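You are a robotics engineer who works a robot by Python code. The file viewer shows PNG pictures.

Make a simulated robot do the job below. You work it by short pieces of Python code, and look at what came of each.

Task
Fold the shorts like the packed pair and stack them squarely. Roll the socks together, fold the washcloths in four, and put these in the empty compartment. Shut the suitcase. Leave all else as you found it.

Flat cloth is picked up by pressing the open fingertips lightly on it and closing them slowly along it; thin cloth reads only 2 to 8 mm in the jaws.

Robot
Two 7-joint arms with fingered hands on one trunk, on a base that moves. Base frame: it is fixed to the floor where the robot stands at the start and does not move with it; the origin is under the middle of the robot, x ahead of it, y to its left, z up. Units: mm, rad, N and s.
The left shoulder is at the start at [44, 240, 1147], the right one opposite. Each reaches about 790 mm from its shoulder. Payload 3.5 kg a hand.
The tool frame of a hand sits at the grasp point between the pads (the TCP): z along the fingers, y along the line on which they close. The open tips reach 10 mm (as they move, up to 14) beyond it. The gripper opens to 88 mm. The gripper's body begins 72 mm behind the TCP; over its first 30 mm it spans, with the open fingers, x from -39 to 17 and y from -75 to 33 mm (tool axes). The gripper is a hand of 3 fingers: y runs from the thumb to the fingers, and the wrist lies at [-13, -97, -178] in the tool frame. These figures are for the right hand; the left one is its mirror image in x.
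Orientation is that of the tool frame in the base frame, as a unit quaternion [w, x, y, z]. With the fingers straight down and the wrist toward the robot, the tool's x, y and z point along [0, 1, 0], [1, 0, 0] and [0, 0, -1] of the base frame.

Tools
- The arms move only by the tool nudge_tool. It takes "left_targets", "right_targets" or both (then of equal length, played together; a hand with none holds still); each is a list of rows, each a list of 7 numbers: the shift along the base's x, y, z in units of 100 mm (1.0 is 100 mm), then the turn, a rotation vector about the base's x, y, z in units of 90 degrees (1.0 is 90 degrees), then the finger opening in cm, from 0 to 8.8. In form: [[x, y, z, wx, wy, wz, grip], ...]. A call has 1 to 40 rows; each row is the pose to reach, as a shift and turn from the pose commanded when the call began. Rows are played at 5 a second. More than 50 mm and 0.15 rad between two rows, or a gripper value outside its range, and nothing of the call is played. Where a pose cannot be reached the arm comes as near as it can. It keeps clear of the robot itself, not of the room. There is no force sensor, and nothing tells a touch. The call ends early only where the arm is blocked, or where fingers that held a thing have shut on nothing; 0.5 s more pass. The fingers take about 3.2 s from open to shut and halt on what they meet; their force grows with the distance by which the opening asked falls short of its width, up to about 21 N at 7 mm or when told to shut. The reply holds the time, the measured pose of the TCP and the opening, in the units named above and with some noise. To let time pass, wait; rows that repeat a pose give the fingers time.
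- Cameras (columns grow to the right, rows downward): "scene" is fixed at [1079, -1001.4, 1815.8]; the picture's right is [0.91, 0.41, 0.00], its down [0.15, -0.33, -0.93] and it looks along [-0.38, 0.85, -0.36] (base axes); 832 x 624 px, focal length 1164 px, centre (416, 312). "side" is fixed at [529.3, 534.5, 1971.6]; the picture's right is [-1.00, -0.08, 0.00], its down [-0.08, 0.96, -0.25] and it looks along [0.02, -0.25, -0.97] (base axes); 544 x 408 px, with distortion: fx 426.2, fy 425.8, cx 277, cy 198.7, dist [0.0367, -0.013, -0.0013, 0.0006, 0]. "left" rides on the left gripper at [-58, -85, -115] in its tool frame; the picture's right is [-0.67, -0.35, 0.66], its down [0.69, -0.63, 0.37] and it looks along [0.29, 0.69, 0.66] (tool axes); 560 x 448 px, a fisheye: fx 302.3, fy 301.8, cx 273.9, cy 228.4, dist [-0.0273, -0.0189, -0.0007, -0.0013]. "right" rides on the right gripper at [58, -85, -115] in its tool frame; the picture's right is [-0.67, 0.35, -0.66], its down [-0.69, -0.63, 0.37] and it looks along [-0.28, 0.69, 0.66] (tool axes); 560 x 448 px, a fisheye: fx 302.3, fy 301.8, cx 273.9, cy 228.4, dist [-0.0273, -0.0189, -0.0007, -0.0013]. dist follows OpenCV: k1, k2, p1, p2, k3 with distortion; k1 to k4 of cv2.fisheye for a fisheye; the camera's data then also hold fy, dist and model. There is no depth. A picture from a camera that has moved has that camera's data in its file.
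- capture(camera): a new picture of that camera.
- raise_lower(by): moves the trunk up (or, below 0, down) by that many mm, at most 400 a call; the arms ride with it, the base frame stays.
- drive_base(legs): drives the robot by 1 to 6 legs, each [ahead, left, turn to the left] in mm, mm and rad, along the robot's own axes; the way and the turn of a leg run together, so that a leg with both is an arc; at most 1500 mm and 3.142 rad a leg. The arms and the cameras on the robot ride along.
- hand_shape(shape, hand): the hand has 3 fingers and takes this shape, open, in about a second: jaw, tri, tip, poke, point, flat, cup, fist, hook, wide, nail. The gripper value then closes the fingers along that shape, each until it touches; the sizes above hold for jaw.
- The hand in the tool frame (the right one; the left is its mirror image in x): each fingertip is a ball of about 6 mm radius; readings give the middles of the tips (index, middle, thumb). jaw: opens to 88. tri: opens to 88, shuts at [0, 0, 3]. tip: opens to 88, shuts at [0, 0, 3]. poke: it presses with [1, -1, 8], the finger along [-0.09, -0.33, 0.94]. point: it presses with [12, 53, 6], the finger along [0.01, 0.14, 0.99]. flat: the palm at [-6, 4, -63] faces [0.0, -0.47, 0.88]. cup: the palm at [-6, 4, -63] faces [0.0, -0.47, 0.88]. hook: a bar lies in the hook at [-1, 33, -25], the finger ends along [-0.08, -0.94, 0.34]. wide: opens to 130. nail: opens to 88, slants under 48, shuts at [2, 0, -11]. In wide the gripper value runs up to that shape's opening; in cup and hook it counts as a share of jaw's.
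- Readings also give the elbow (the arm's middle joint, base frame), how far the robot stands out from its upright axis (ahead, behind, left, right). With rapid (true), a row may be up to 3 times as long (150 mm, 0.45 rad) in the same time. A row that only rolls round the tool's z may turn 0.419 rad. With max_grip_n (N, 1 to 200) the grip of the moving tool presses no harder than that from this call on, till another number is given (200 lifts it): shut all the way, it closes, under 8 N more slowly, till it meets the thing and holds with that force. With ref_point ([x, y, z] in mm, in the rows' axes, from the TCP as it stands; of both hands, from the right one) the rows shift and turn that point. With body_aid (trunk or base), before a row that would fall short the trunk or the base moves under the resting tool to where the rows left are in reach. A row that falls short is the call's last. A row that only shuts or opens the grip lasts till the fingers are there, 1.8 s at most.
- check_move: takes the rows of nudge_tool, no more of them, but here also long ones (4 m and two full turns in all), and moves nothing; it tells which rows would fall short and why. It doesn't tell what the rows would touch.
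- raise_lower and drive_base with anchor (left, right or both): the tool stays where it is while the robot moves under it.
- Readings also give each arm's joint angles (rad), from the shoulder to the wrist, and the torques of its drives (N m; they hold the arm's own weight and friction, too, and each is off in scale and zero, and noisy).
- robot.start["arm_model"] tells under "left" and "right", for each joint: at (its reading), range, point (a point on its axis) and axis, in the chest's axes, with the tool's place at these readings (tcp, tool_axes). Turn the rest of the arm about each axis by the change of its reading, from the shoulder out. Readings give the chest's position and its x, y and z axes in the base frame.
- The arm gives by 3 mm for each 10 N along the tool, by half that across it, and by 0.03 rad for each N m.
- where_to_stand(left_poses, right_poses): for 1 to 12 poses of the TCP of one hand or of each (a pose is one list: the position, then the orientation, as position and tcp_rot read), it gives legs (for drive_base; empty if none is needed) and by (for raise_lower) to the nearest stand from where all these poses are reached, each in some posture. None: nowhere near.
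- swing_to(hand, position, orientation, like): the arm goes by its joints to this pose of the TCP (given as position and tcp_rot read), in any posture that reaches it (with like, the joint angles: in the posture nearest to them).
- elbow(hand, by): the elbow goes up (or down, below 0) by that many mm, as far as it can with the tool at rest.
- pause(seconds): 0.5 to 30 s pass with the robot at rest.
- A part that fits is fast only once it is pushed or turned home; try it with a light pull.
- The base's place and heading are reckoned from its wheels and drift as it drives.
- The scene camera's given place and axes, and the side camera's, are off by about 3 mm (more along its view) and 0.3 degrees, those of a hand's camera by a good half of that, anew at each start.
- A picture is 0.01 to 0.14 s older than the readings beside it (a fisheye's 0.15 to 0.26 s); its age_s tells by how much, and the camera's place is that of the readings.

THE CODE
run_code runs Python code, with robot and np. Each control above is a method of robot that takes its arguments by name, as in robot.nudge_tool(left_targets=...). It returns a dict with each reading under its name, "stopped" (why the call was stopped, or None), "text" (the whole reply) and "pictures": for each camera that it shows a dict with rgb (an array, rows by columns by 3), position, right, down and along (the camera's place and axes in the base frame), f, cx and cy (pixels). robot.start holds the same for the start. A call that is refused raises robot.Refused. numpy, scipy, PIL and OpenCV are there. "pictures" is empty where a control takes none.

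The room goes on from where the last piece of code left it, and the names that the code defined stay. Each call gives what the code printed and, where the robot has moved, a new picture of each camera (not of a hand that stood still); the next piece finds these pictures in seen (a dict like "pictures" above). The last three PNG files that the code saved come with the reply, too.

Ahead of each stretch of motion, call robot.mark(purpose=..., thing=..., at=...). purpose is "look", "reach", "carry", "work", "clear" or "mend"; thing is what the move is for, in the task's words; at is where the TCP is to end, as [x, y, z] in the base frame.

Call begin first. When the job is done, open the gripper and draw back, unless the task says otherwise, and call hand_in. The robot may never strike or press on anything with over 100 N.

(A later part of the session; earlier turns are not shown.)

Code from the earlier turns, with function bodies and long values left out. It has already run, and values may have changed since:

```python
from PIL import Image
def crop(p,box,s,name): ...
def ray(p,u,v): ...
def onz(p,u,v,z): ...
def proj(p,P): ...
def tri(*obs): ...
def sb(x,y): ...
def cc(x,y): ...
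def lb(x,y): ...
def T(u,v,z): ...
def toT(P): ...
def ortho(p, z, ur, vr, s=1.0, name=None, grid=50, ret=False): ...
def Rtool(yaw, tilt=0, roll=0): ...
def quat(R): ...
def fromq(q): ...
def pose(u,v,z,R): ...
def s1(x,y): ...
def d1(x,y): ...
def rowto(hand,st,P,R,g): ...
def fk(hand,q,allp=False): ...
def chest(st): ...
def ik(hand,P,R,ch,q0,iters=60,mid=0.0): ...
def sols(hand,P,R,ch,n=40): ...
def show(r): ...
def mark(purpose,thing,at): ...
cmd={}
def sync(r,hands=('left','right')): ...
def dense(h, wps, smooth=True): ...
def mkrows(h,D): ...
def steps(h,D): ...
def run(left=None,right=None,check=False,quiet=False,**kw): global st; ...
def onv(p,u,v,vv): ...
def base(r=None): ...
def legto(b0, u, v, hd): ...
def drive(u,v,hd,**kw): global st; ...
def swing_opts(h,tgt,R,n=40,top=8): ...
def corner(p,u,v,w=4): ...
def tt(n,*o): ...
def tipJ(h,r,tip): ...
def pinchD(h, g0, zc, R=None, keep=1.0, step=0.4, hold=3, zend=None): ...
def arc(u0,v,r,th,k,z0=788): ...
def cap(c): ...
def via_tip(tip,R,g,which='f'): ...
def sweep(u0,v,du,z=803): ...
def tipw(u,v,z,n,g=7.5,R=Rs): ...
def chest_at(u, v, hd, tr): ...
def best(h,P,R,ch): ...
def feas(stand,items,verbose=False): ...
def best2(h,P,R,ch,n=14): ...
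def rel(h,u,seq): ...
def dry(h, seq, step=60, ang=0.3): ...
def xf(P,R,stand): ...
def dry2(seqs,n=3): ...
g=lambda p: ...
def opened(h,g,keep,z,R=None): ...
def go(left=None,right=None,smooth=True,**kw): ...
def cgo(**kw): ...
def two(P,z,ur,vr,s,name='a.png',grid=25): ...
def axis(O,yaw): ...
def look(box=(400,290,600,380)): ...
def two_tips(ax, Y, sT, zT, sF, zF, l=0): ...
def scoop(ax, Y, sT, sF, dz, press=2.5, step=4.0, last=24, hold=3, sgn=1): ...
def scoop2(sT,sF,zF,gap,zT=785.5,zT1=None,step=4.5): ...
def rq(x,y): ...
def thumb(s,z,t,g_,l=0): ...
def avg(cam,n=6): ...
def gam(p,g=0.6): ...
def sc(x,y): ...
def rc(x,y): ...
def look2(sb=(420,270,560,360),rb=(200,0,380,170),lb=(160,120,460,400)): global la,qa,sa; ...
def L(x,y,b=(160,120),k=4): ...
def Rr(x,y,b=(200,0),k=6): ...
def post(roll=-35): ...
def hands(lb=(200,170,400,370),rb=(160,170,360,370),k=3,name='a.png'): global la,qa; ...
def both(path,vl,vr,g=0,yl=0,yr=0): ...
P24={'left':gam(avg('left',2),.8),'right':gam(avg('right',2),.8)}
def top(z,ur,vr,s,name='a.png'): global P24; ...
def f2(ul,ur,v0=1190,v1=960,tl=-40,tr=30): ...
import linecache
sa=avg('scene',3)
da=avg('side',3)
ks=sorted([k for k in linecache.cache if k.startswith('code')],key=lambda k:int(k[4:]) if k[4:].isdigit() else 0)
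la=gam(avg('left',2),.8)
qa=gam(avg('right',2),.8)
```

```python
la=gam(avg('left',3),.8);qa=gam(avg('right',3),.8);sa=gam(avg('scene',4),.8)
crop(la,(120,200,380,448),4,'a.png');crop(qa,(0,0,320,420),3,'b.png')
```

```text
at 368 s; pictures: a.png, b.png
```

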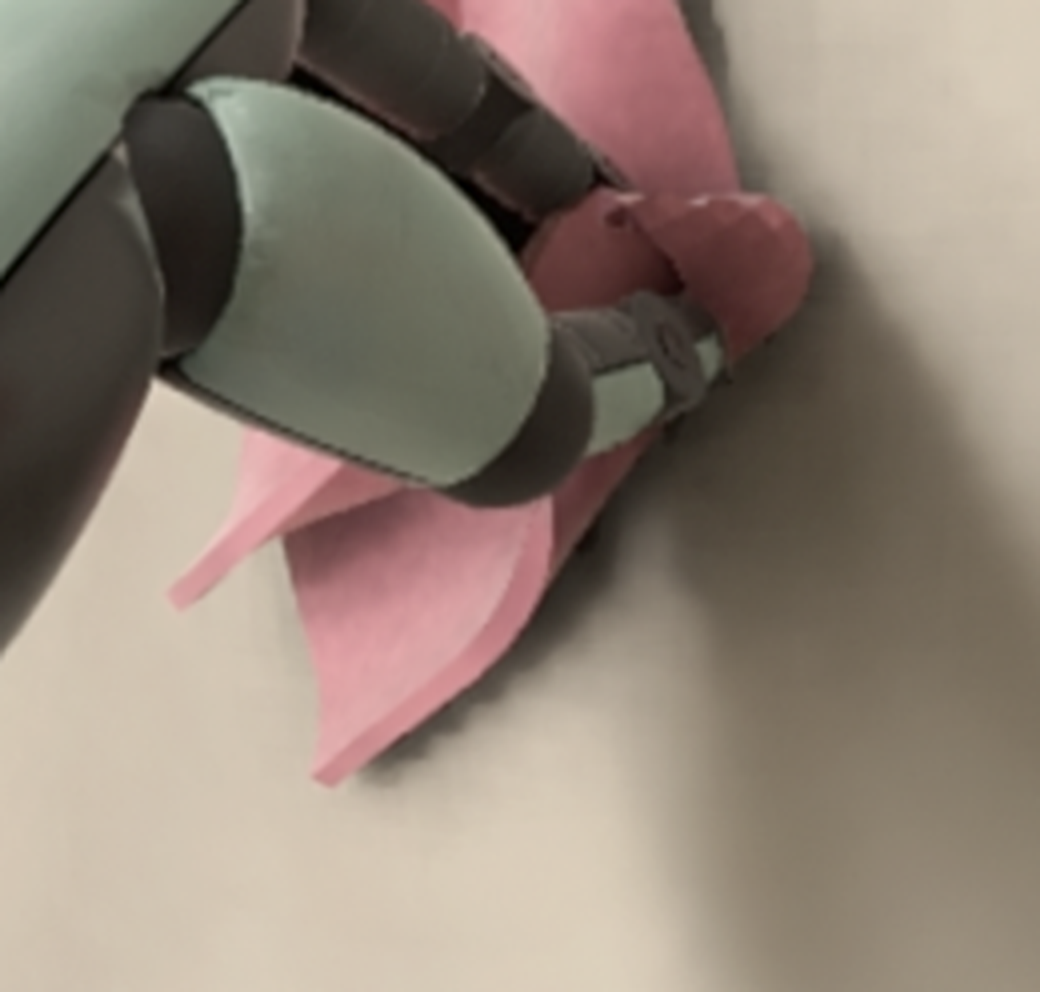

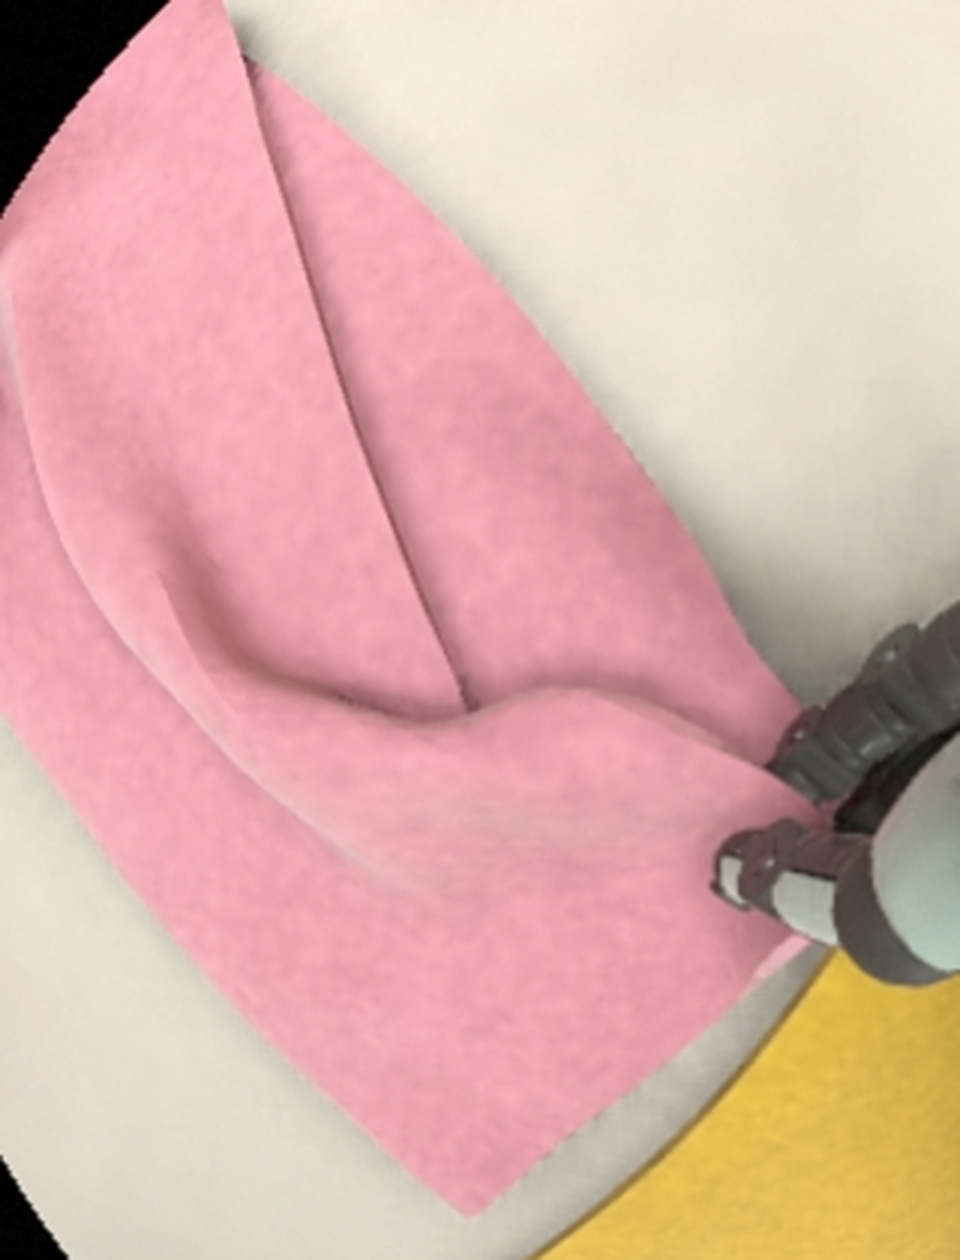

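```python
mark('mend','pink washcloth',(780,1175,850))
p0=np.array(cmd['left'][0])
cgo(left=[(p0+[0,10,4],None,2.4,4),(p0+[2,20,14],None,4.0,3),((725,1200,850),Rtool(-72,0),4.4,3),((775,1185,858),Rtool(-25,-12),4.4,7)])
top(785,(620,860),(900,1270),1.9)
crop(cap('scene'),(450,290,600,400),7,'b.png')
```

```text
left 17 rows; max step [23.556  0.121]
every row is in reach
left: T[ 774.9 1184.5  858.8] y[ 0.89 -0.41 -0.21] z[-0.19  0.09 -0.98] open 43.0 el[ 567. 1460. 1027.] q[ 1.86  1.03 -1.19  1.71  1.89 -1.58  1.16]
    tips [[-3.9, 28.4, 3.4], [9.8, 28.5, 3.3], [1.6, -28.2, 2.8]] tq [13.96, 3.84, 7.6, -0.46, -0.24, 0.13, 0.04]
right: T[742.9 956.2 798.1] y[ 0.7  -0.08 -0.71] z[-0.7   0.07 -0.71] open 0.7 el[590. 734. 992.] q[ 1.79  0.86 -1.24  1.36  2.38 -2.04  1.69]
    tips [[5.7, 7.8, 2.4], [-9.8, 2.9, 1.4], [3.3, -5.1, 2.2]] tq [20.36, 4.87, 6.98, -0.82, 0.07, 0.06, -0.05]
base [ 166. 1078.] hd -0.2 chest [ 250. 1077.  985.] bow 21.4 travel [-80.0, 375.0] t 371.9
left joints allow a turn about the tool's z of: [1.571, -1.92]
at 372 s; pictures: scene, left, side, a.png, b.png
```

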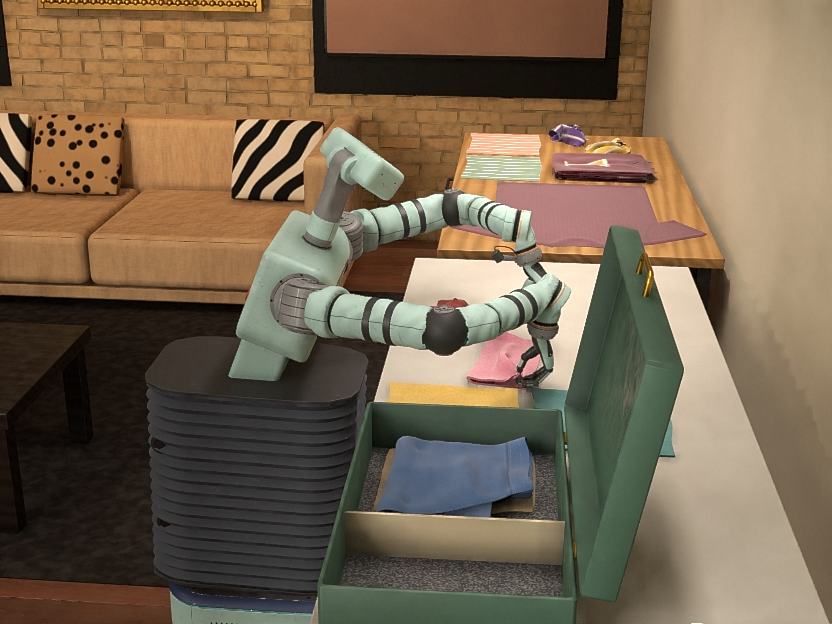

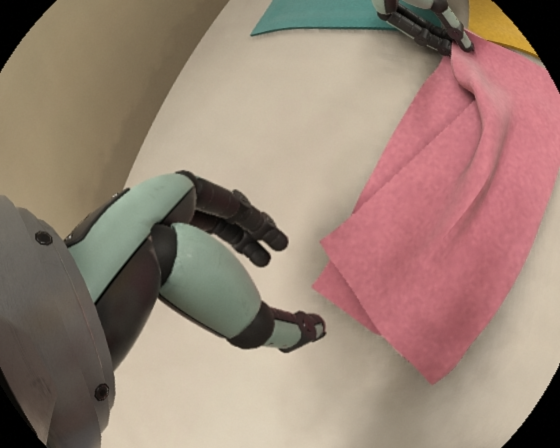

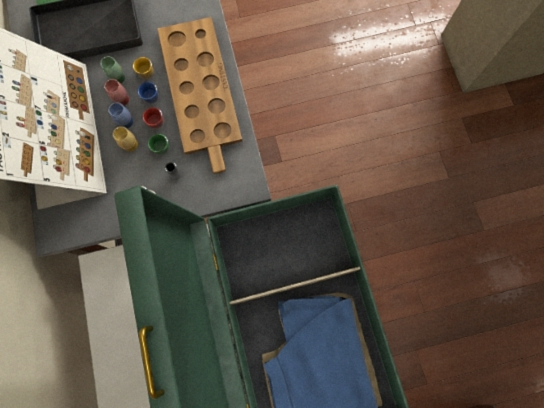

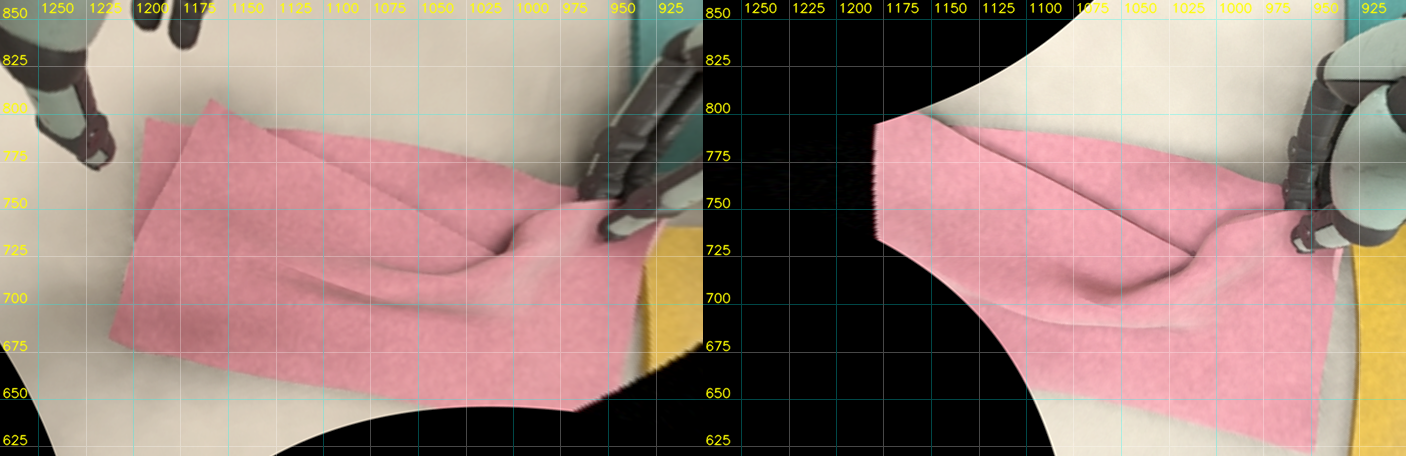

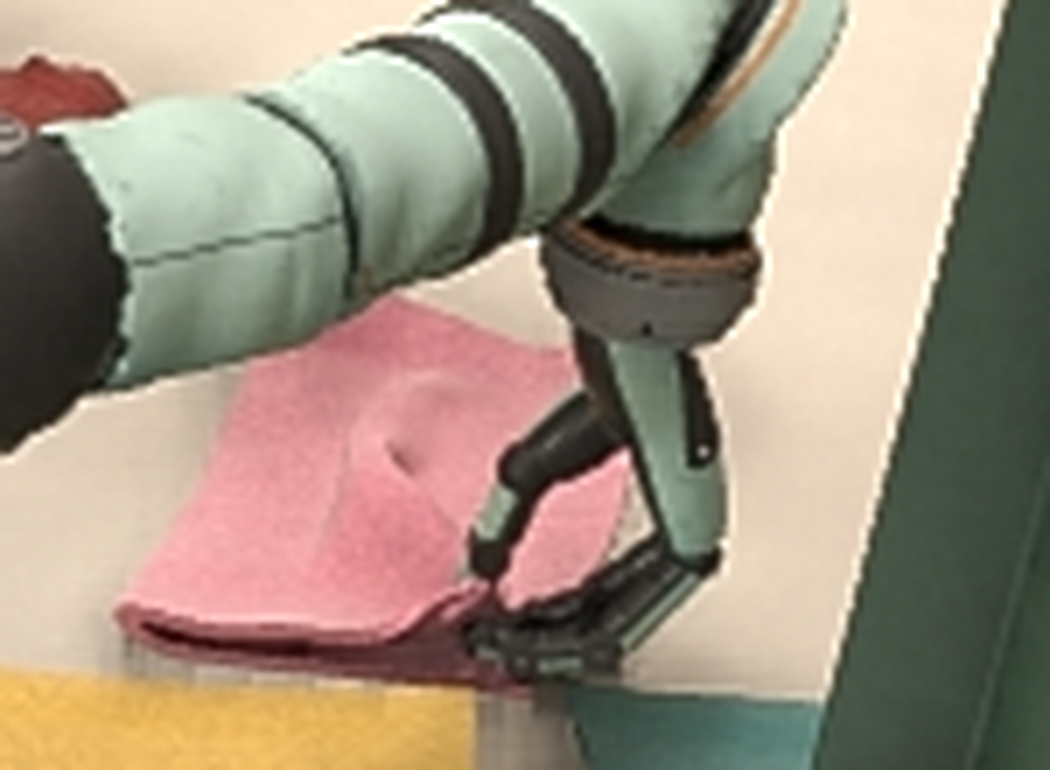

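```python
L1=P24['left']
Y=8;ax=axis((808,1158),Y)
mark('mend','pink washcloth',ax(-6,806))
cgo(left=[two_tips(ax,Y,-27,814,16,804)+(6,)])
L2=gam(avg('left',2),.8)
a=Image.fromarray(L1['rgb']).crop((290,190,410,340)).resize((720,900),Image.LANCZOS)
b=Image.fromarray(L2['rgb']).crop((240,190,360,340)).resize((720,900),Image.LANCZOS)
Image.fromarray(np.hstack([np.array(a),np.array(b)])).save('a.png')
ortho(L2,784,(730,850),(1100,1220),6,'b.png',grid=10)
```

```text
left 6 rows; max step [10.118  0.096]
every row is in reach
left: T[ 803.2 1156.9  812.5] y[ 0.96  0.14 -0.23] z[-0.23 -0.03 -0.97] open 32.9 el[ 593. 1406. 1025.] q[ 1.93  0.84 -1.38  1.55  1.8  -1.67  1.82]
    tips [[-5.0, 21.8, 2.6], [10.0, 21.9, 3.2], [0.2, -22.1, 1.4]] tq [15.82, 3.85, 7.0, -0.77, -0.37, 0.02, 0.09]
right: T[742.9 956.1 798.1] y[ 0.7  -0.08 -0.71] z[-0.7   0.07 -0.71] open 0.7 el[590. 734. 992.] q[ 1.79  0.86 -1.24  1.36  2.38 -2.04  1.69]
    tips [[5.7, 7.8, 2.4], [-9.8, 2.9, 1.4], [3.3, -5.1, 2.2]] tq [20.37, 5.07, 6.93, -0.71, 0.08, 0.04, -0.05]
base [ 166. 1078.] hd -0.2 chest [ 250. 1077.  985.] bow 21.4 travel [-80.0, 375.0] t 373.5
left joints allow a turn about the tool's z of: [2.094, -1.396]
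at 373 s; pictures: scene, left, side, a.png, b.png
```

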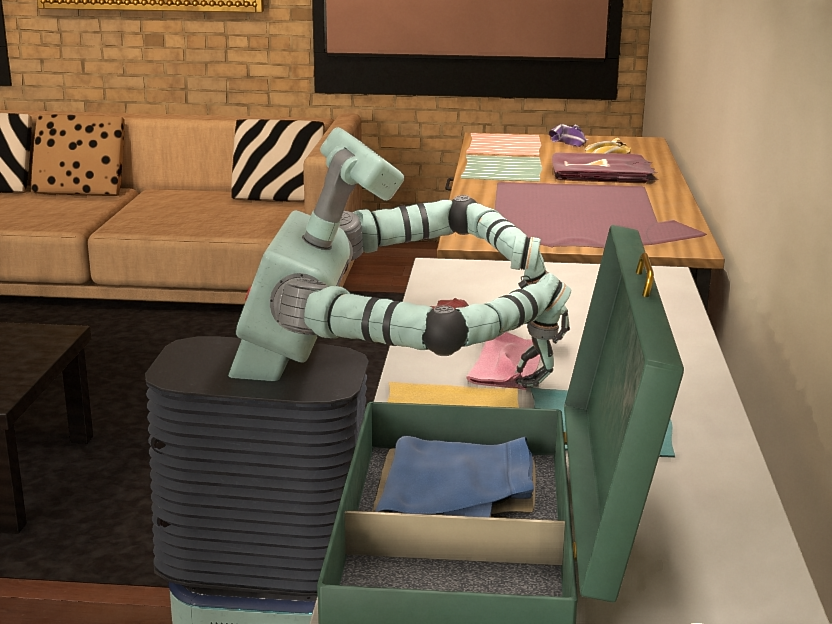

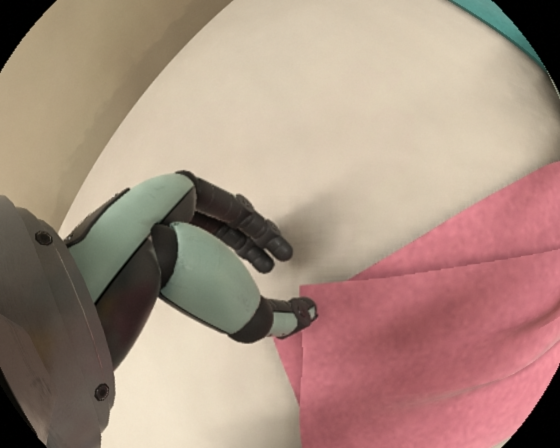

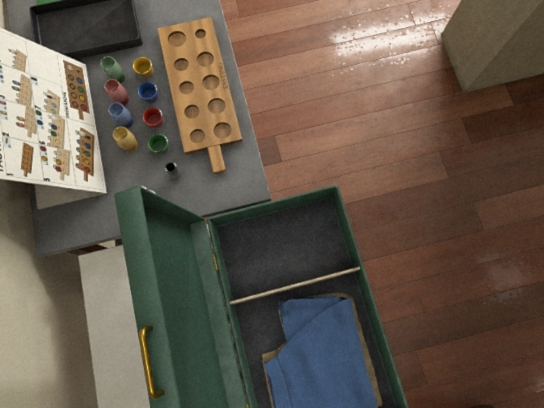

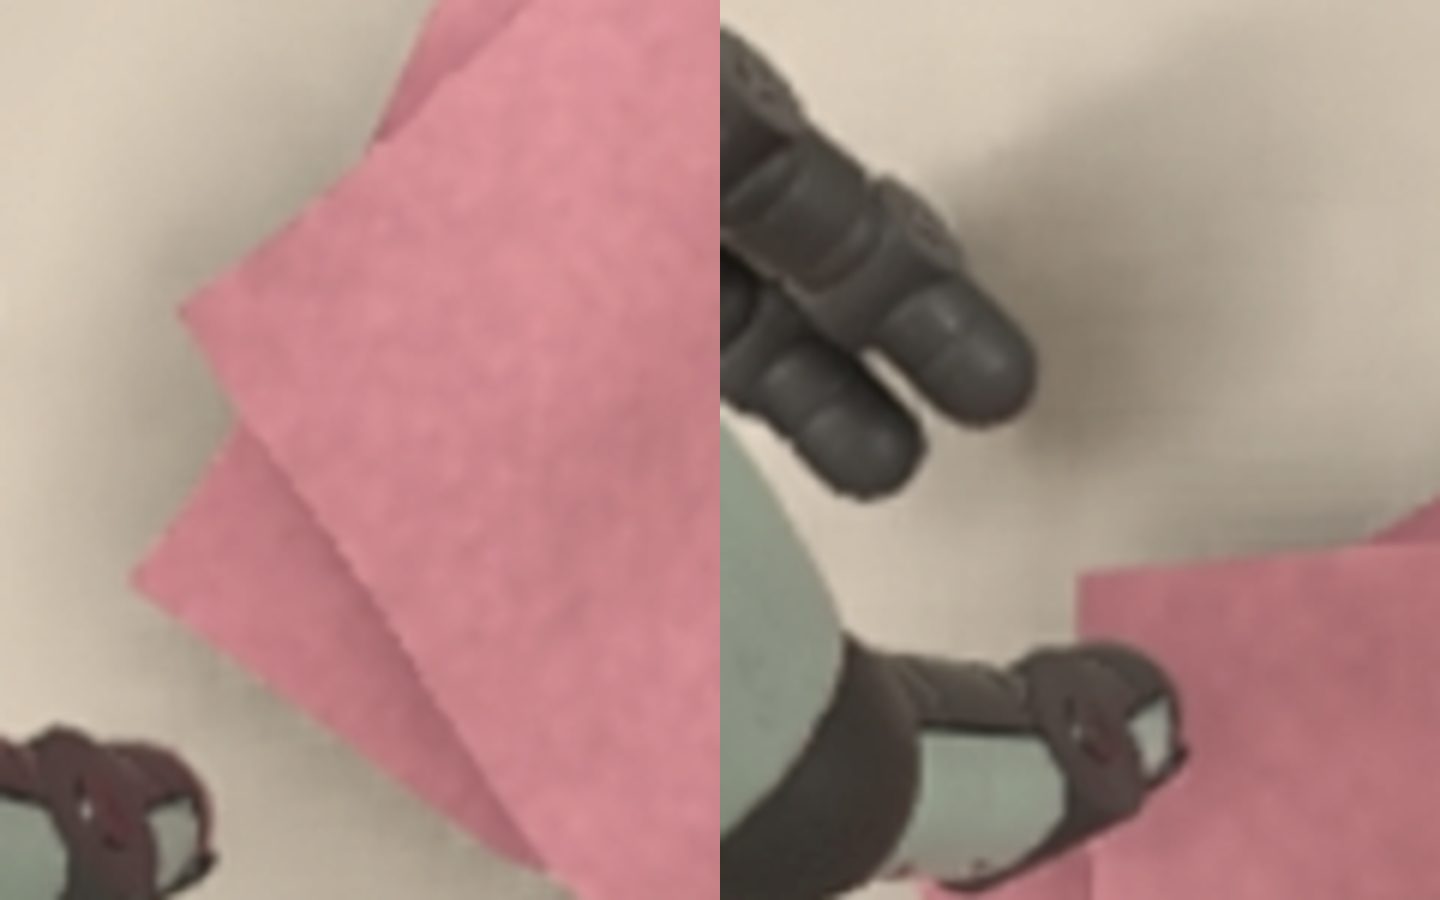

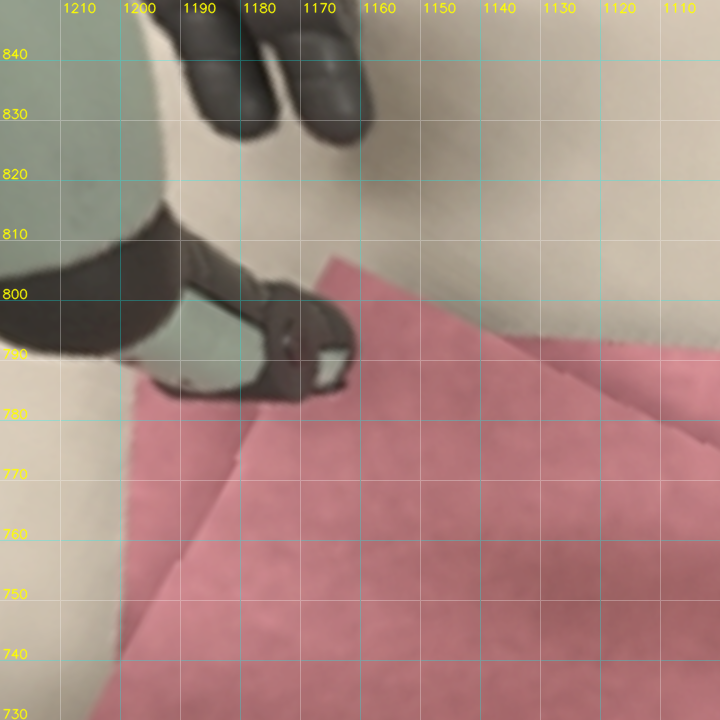

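```python
c=tt('corner',(L1,319.8,242),(L2,299.7,285.8))
ax=axis((806,1163),Y)
mark('mend','pink washcloth',ax(-20,790))
if cgo(left=[two_tips(ax,Y,-25,793,13,782.5)+(4,)]):
    DL=[two_tips(ax,Y,-25,793,13-20*f,782.5+3.5*f**3) for f in np.linspace(0,1,8)[1:]]
    DL+=[(DL[-1][0]+[-1.5,0,1.5],DL[-1][1],0.0)]*3
    run(DL,None)
hands()
```

```text
corner [ 803.4 1159.8  793.4] [0.6, 0.6] [(319.8, 242), (299.7, 285.8)]
left 4 rows; max step [5.494 0.01 ]
every row is in reach
left: T[ 801.6 1161.5  794. ] y[ 0.96  0.13 -0.26] z[-0.26 -0.03 -0.97] open 26.1 el[ 593. 1409. 1014.] q[ 1.89  0.84 -1.38  1.53  1.79 -1.65  1.78]
    tips [[-5.1, 17.5, 3.0], [9.1, 19.1, 3.6], [-0.1, -19.4, 1.8]] tq [11.65, 2.56, 4.16, 0.54, 0.45, 0.05, 0.03]
right: T[742.6 955.9 798.1] y[ 0.7  -0.08 -0.71] z[-0.7   0.07 -0.71] open 0.7 el[590. 735. 992.] q[ 1.79  0.86 -1.24  1.36  2.38 -2.04  1.69]
    tips [[5.7, 7.8, 2.4], [-9.8, 2.9, 1.4], [3.3, -5.1, 2.2]] tq [20.19, 4.17, 6.99, -0.97, 0.12, -0.03, -0.1]
base [ 166. 1078.] hd -0.2 chest [ 249. 1077.  985.] bow 21.3 travel [-80.0, 375.0] t 374.7
left joints allow a turn about the tool's z of: [2.094, -1.396]
left: T[ 789.9 1160.9  794.4] y[ 0.92  0.13 -0.36] z[-0.36 -0.05 -0.93] open 3.4 el[ 594. 1406. 1015.] q[ 1.9   0.83 -1.37  1.49  1.92 -1.69  1.74]
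    tips [[-10.5, 3.7, 0.9], [8.6, 0.8, -0.7], [-3.5, -0.5, -1.3]] tq [15.39, 2.88, 6.72, -1.13, -0.17, 0.02, 0.08]
right: T[742.8 955.9 798.1] y[ 0.7  -0.08 -0.71] z[-0.7   0.07 -0.71] open 0.7 el[590. 734. 992.] q[ 1.79  0.86 -1.24  1.36  2.38 -2.04  1.69]
    tips [[5.7, 7.8, 2.4], [-9.8, 2.9, 1.4], [3.3, -5.1, 2.2]] tq [20.36, 4.28, 7.0, -0.84, 0.08, 0.04, -0.05]
base [ 166. 1078.] hd -0.2 chest [ 250. 1077.  985.] bow 21.3 travel [-80.0, 375.0] t 376.9
left joints allow a turn about the tool's z of: [1.92, -1.222]
at 377 s; pictures: scene, left, side, a.png
```

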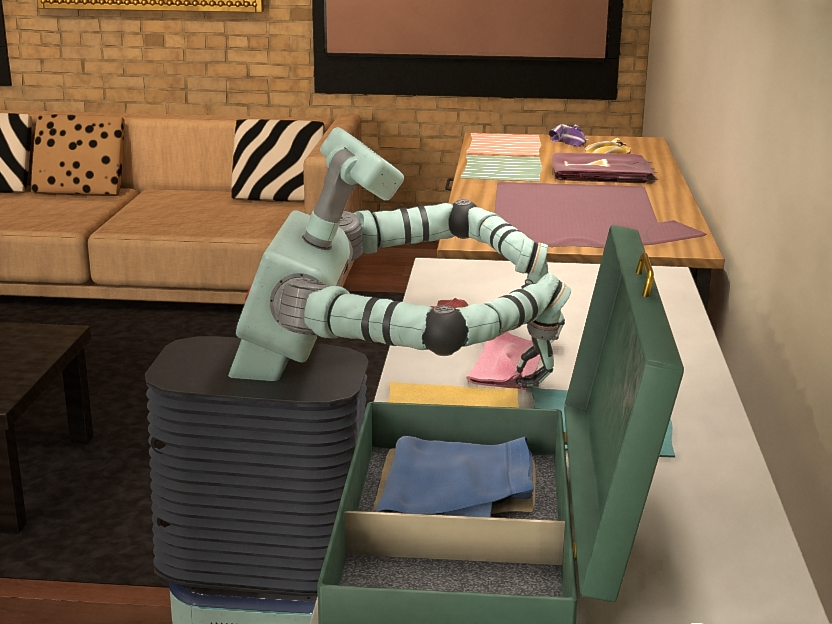

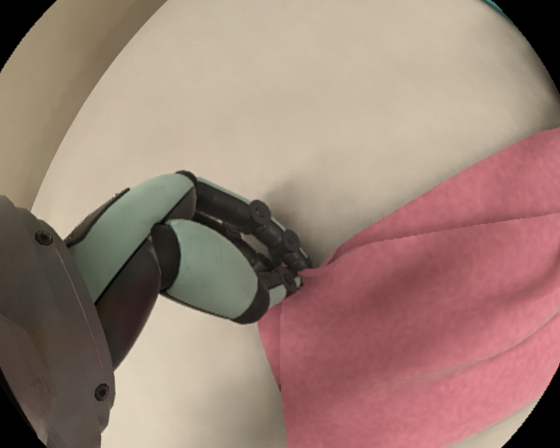

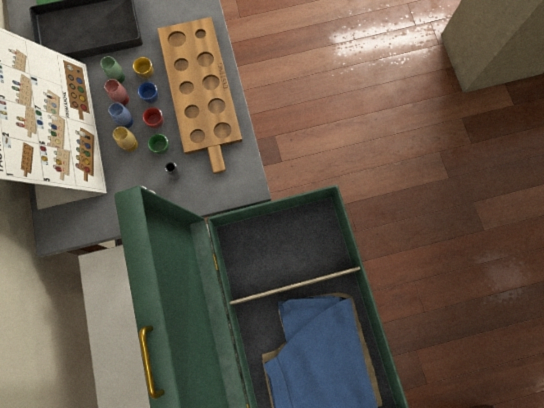

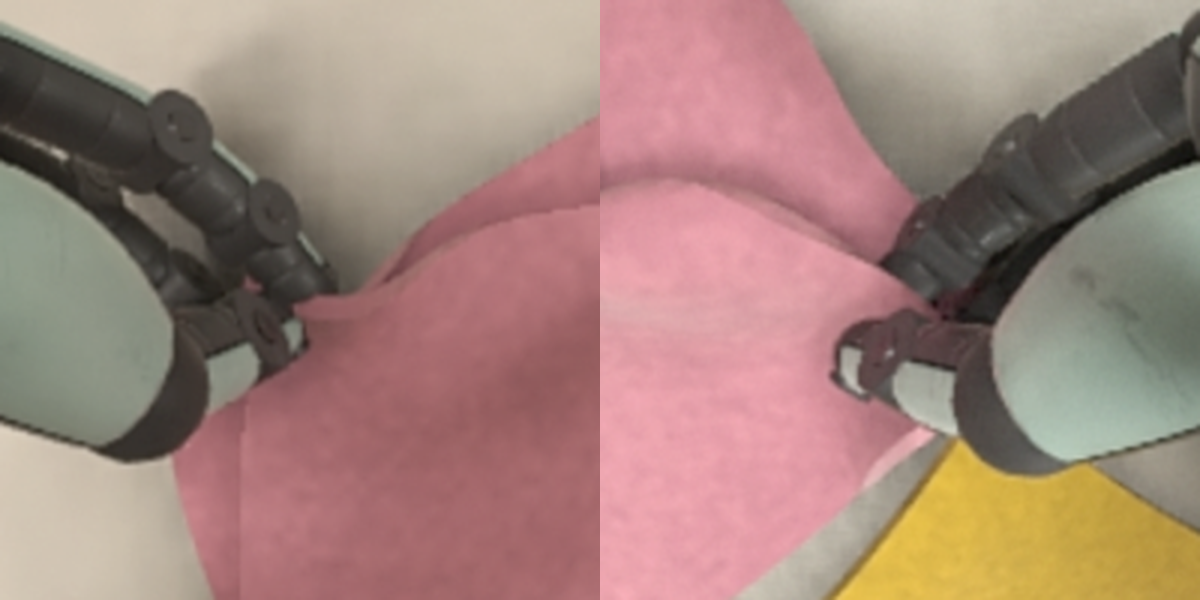

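```python
mark('mend','pink washcloth',(772,1186,842))
cgo(left=[((786,1166,815),Rtool(6,-25),0,3),((774,1186,845),Rtool(-2,-34),0,4)],right=[((741,956,816),Rtool(-6,-42),0,3),((735,955,845),Rtool(-8,-40),0,4)])
top(783,(620,860),(900,1270),1.9)
crop(cap('scene'),(450,290,600,400),7,'b.png')
```

```text
left 7 rows; max step [12.589  0.053]
right 7 rows; max step [9.774 0.017]
every row is in reach
left: T[ 773.5 1185.6  844.5] y[ 0.83 -0.03 -0.56] z[-0.56  0.02 -0.83] open 0.0 el[ 591. 1407. 1036.] q[ 1.96  0.86 -1.33  1.34  2.29 -1.92  1.5 ]
    tips [[-4.9, 3.7, 2.6], [8.4, -0.9, 0.2], [1.1, 0.5, 0.3]] tq [15.96, 3.89, 6.86, -1.22, -0.05, -0.02, 0.15]
right: T[735.2 955.2 845. ] y[ 0.76 -0.11 -0.65] z[-0.64  0.09 -0.76] open 0.7 el[ 582.  720. 1024.] q[ 1.88  0.94 -1.24  1.48  2.41 -2.05  1.8 ]
    tips [[4.5, 8.4, 4.5], [-9.8, 2.6, 2.8], [3.3, -5.1, 2.2]] tq [19.92, 3.99, 7.37, -1.15, 0.07, 0.03, -0.04]
base [ 166. 1078.] hd -0.2 chest [ 250. 1077.  985.] bow 21.4 travel [-80.0, 375.0] t 379.3
left joints allow a turn about the tool's z of: [1.571, -1.047]
right joints allow a turn about the tool's z of: [0.698, -1.571]
at 379 s; pictures: scene, right, left, side, a.png, b.png
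```

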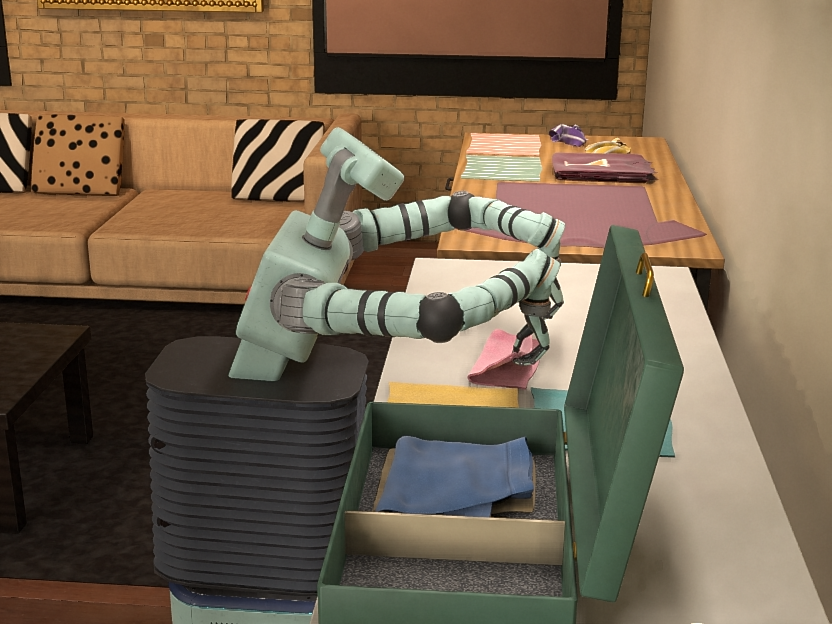

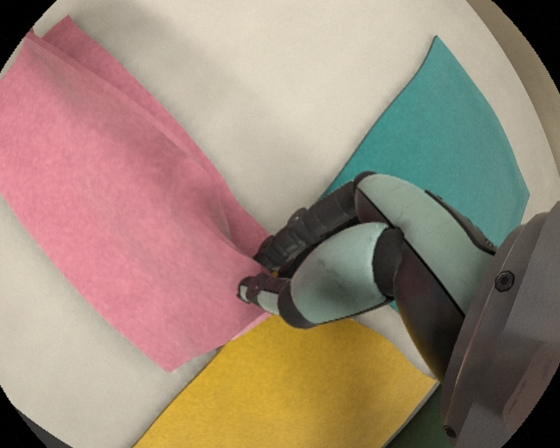

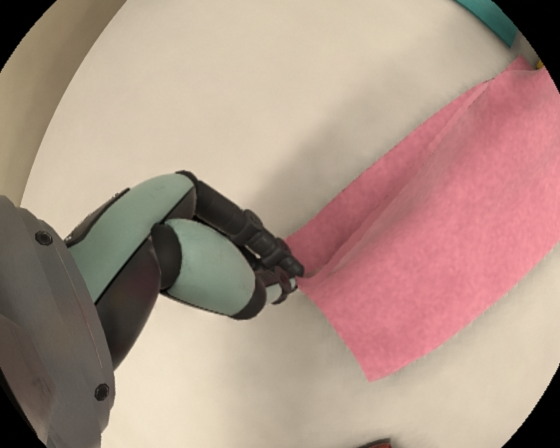

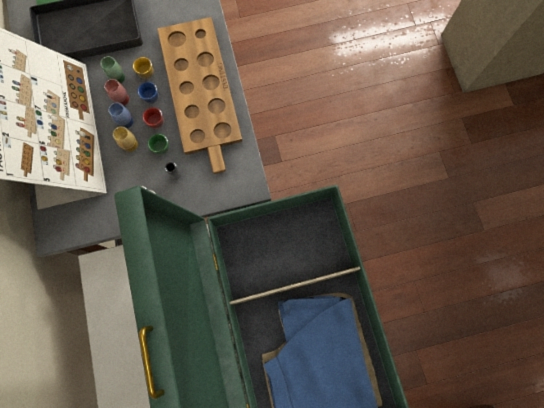

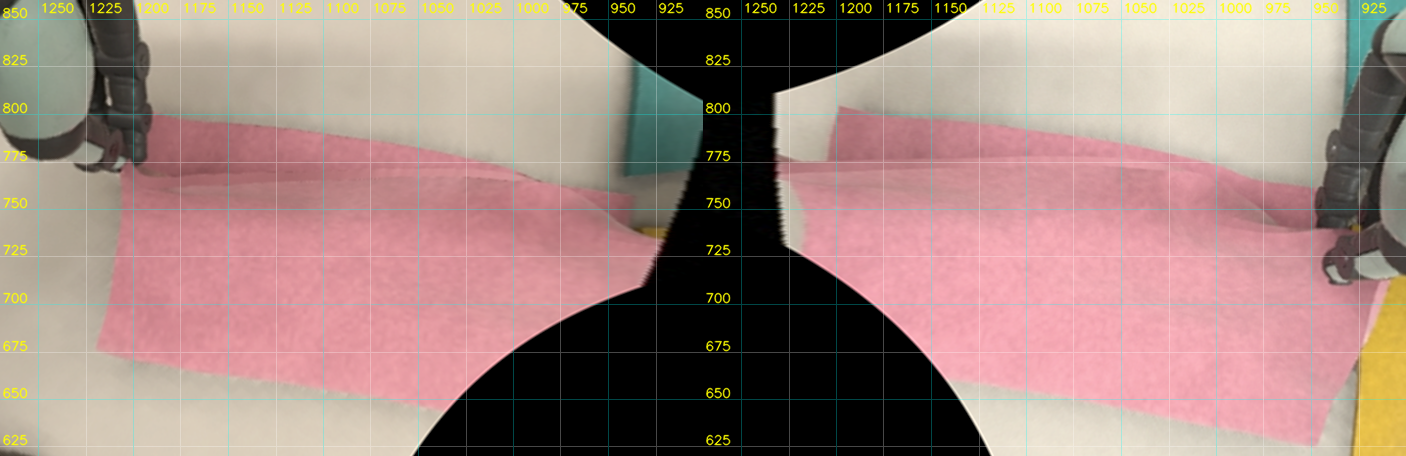

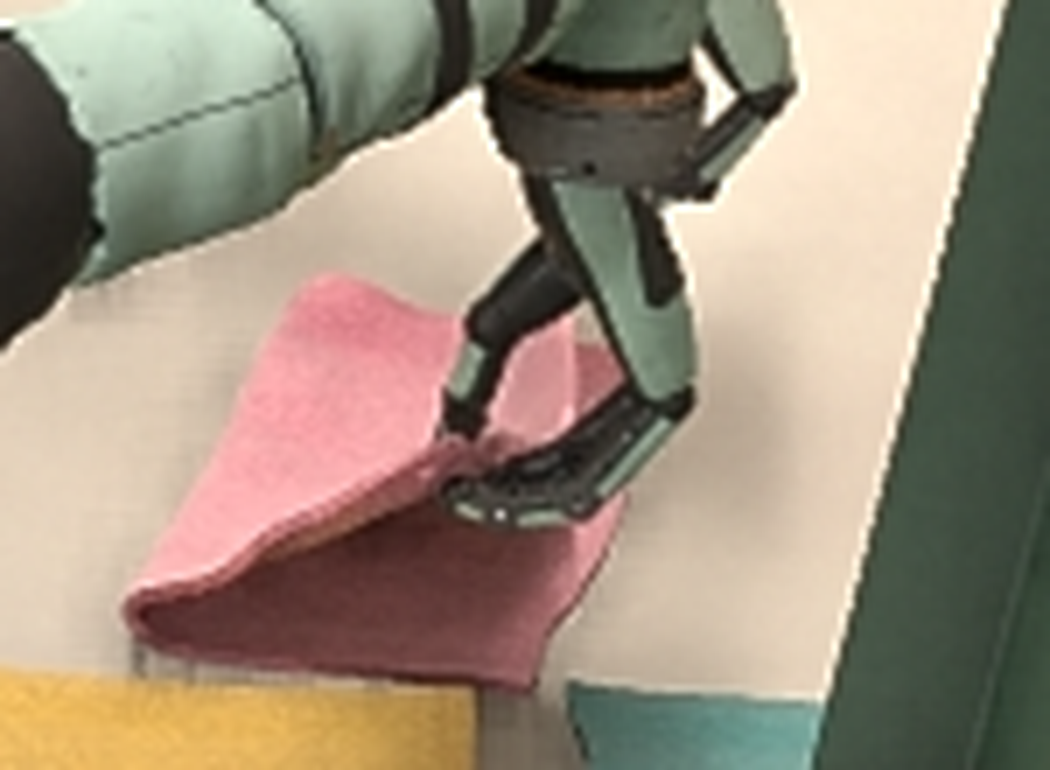

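```python
mark('mend','pink washcloth',(795,1189,797))
cgo(left=[((783,1187,818),Rtool(-5,-42),0,3),((795,1188,797),Rtool(-6,-46),0,3)],right=[((740,955,818),Rtool(-8,-44),0,3),((748,955,797),Rtool(-8,-46),0,3)])
top(785,(620,860),(900,1270),1.9)
crop(cap('scene'),(450,290,600,400),7,'b.png')
```

```text
left 6 rows; max step [11.81  0.05]
right 6 rows; max step [11.418  0.023]
every row is in reach
left: T[ 795.3 1187.6  796.3] y[ 0.69 -0.07 -0.72] z[-0.72  0.08 -0.69] open 0.0 el[ 608. 1347.  999.] q[ 1.9   0.62 -1.35  0.88  2.42 -2.07  1.26]
    tips [[-4.9, 3.7, 2.6], [8.4, -0.9, 0.2], [1.1, 0.5, 0.3]] tq [17.6, 3.74, 4.92, -0.33, -0.07, 0.04, 0.07]
right: T[748.3 955.  797.2] y[ 0.69 -0.1  -0.72] z[-0.71  0.1  -0.7 ] open 0.7 el[591. 738. 993.] q[ 1.8   0.85 -1.25  1.31  2.4  -2.04  1.68]
    tips [[5.1, 8.2, 2.8], [-10.1, 3.3, 0.6], [3.3, -5.1, 2.2]] tq [19.88, 4.18, 6.93, -1.01, -0.08, 0.03, -0.09]
base [ 166. 1078.] hd -0.2 chest [ 250. 1077.  985.] bow 21.4 travel [-80.0, 375.0] t 381.0
left joints allow a turn about the tool's z of: [0.873, -0.873]
right joints allow a turn about the tool's z of: [0.698, -1.571]
at 381 s; pictures: scene, right, left, side, a.png, b.png
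```

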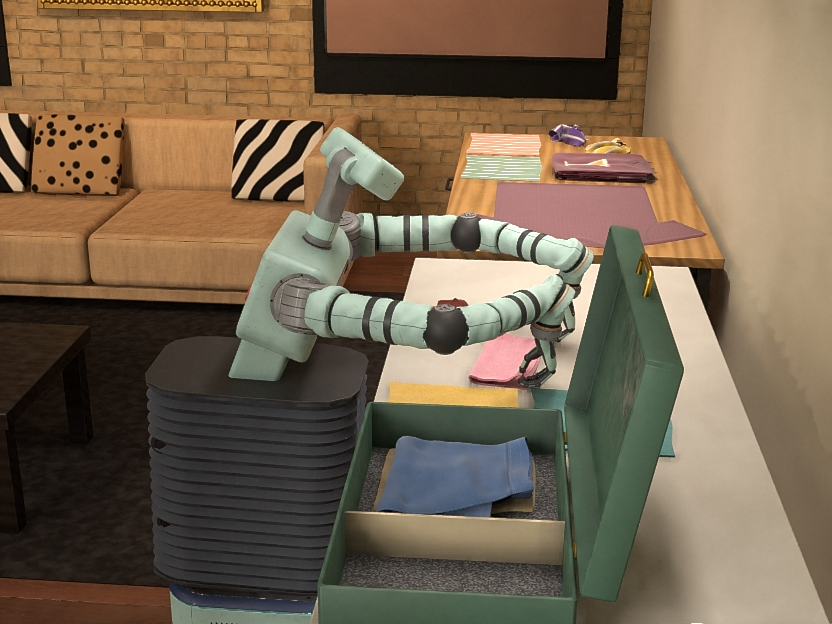

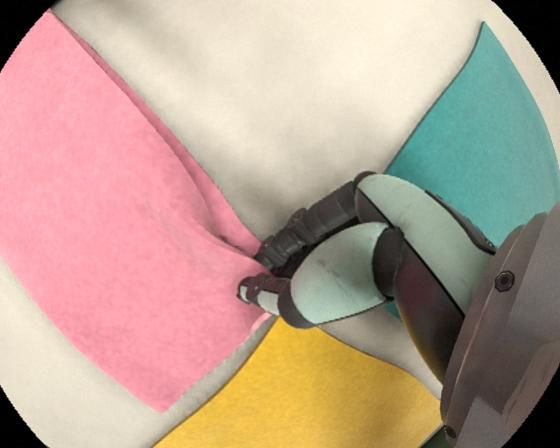

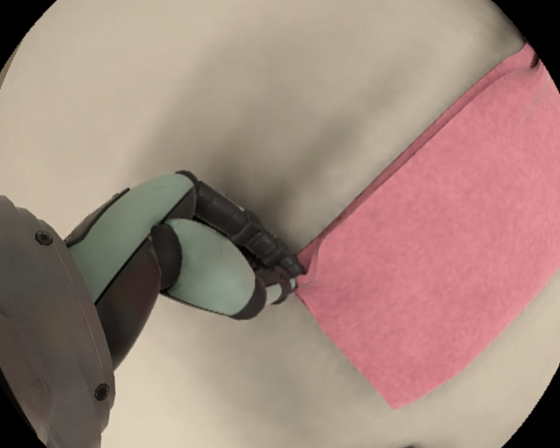

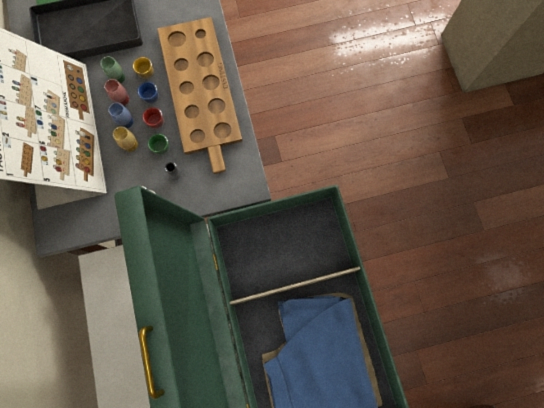

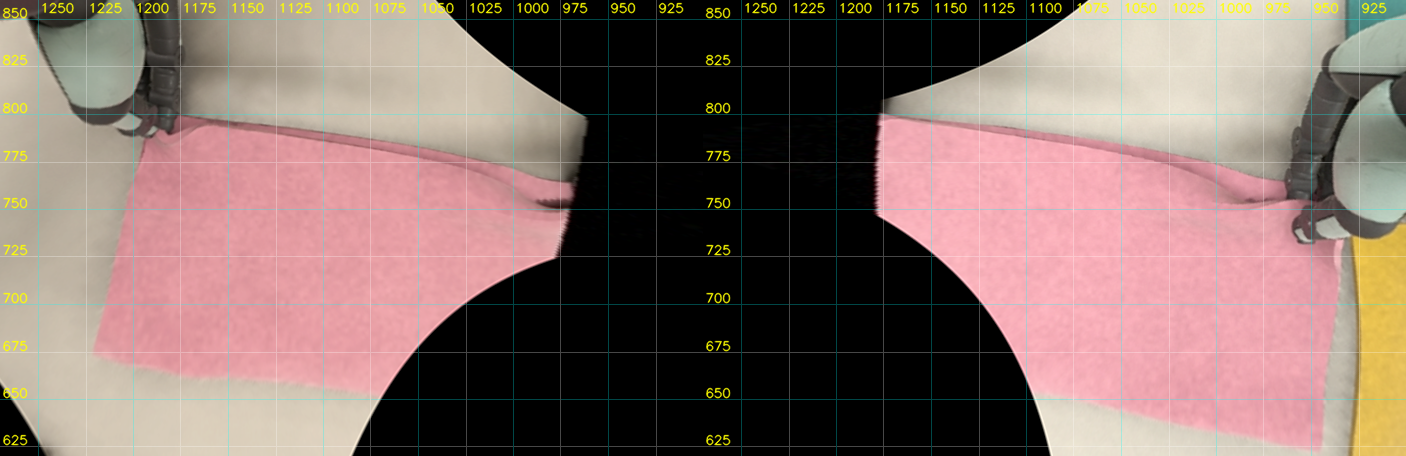

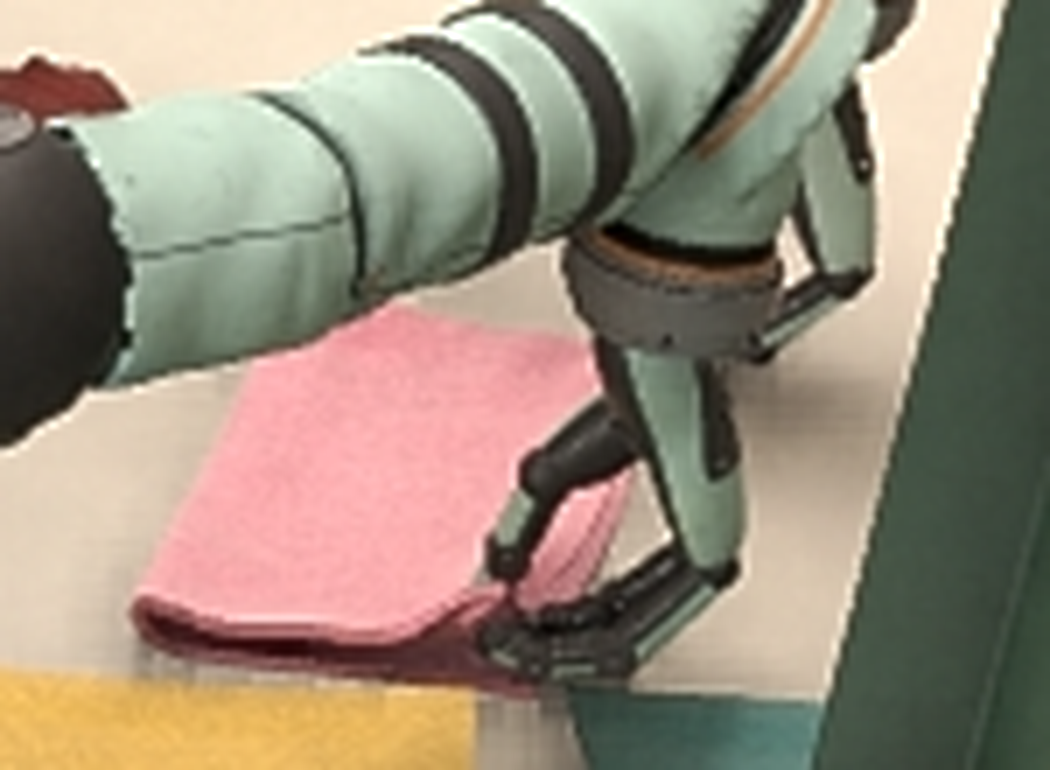

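```python
mark('reach','pink washcloth',(694,1204,835))
axR=axis((782,1200),81)
WL=[((804,1188,804),Rtool(-6,-43),1.8,4),((817,1190,826),Rtool(-8,-32),2.6,2),((770,1225,880),Rtool(-42,-8),3.6,6),((700,1215,860),Rtool(-92,2),3.6,7),((694,1204,832),Rtool(-98,2.5),3.6,4)]
WR=[((757,954,804),Rtool(-8,-43),1.8,4),((771,954,826),Rtool(-4,-32),2.6,2),((765,990,880),Rtool(30,-14),3.4,6),((772,1130,875),Rtool(72,-12),3.5,7),two_tips(axR,81,-34,840,13,830)+(4,)]
cgo(left=WL,right=WR)
top(785,(600,860),(900,1270),1.9)
crop(cap('scene'),(450,290,600,400),7,'b.png')
```

```text
left 23 rows; max step [16.634  0.127]
right 23 rows; max step [23.735  0.112]
every row is in reach
left: T[ 693.6 1204.9  831.2] y[-0.13 -0.99  0.04] z[-0.01 -0.04 -1.  ] open 35.5 el[ 528. 1515.  942.] q[ 1.41  1.12 -0.76  1.8   2.4  -1.56 -0.3 ]
    tips [[-5.1, 24.3, 3.4], [9.7, 24.3, 2.6], [-0.3, -23.8, 2.0]] tq [12.78, 5.25, 7.35, 0.5, 0.23, 0.19, 0.12]
right: T[ 781.3 1190.7  838. ] y[ 0.15  0.96 -0.21] z[-0.04 -0.21 -0.98] open 35.8 el[602. 917. 966.] q[ 1.86  0.23 -0.83  0.91  1.9  -1.76  0.13]
    tips [[5.3, 23.9, 3.4], [-9.1, 23.0, 2.9], [-0.1, -25.1, 2.4]] tq [22.57, 3.52, 5.6, 0.96, 0.18, 0.26, -0.03]
base [ 166. 1078.] hd -0.2 chest [ 251. 1078.  984.] bow 21.5 travel [-80.0, 375.0] t 386.8
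left joints allow a turn about the tool's z of: [0.698, -2.443]
right joints allow a turn about the tool's z of: [1.222, -0.349]
at 387 s; pictures: scene, right, left, side, a.png, b.png
```

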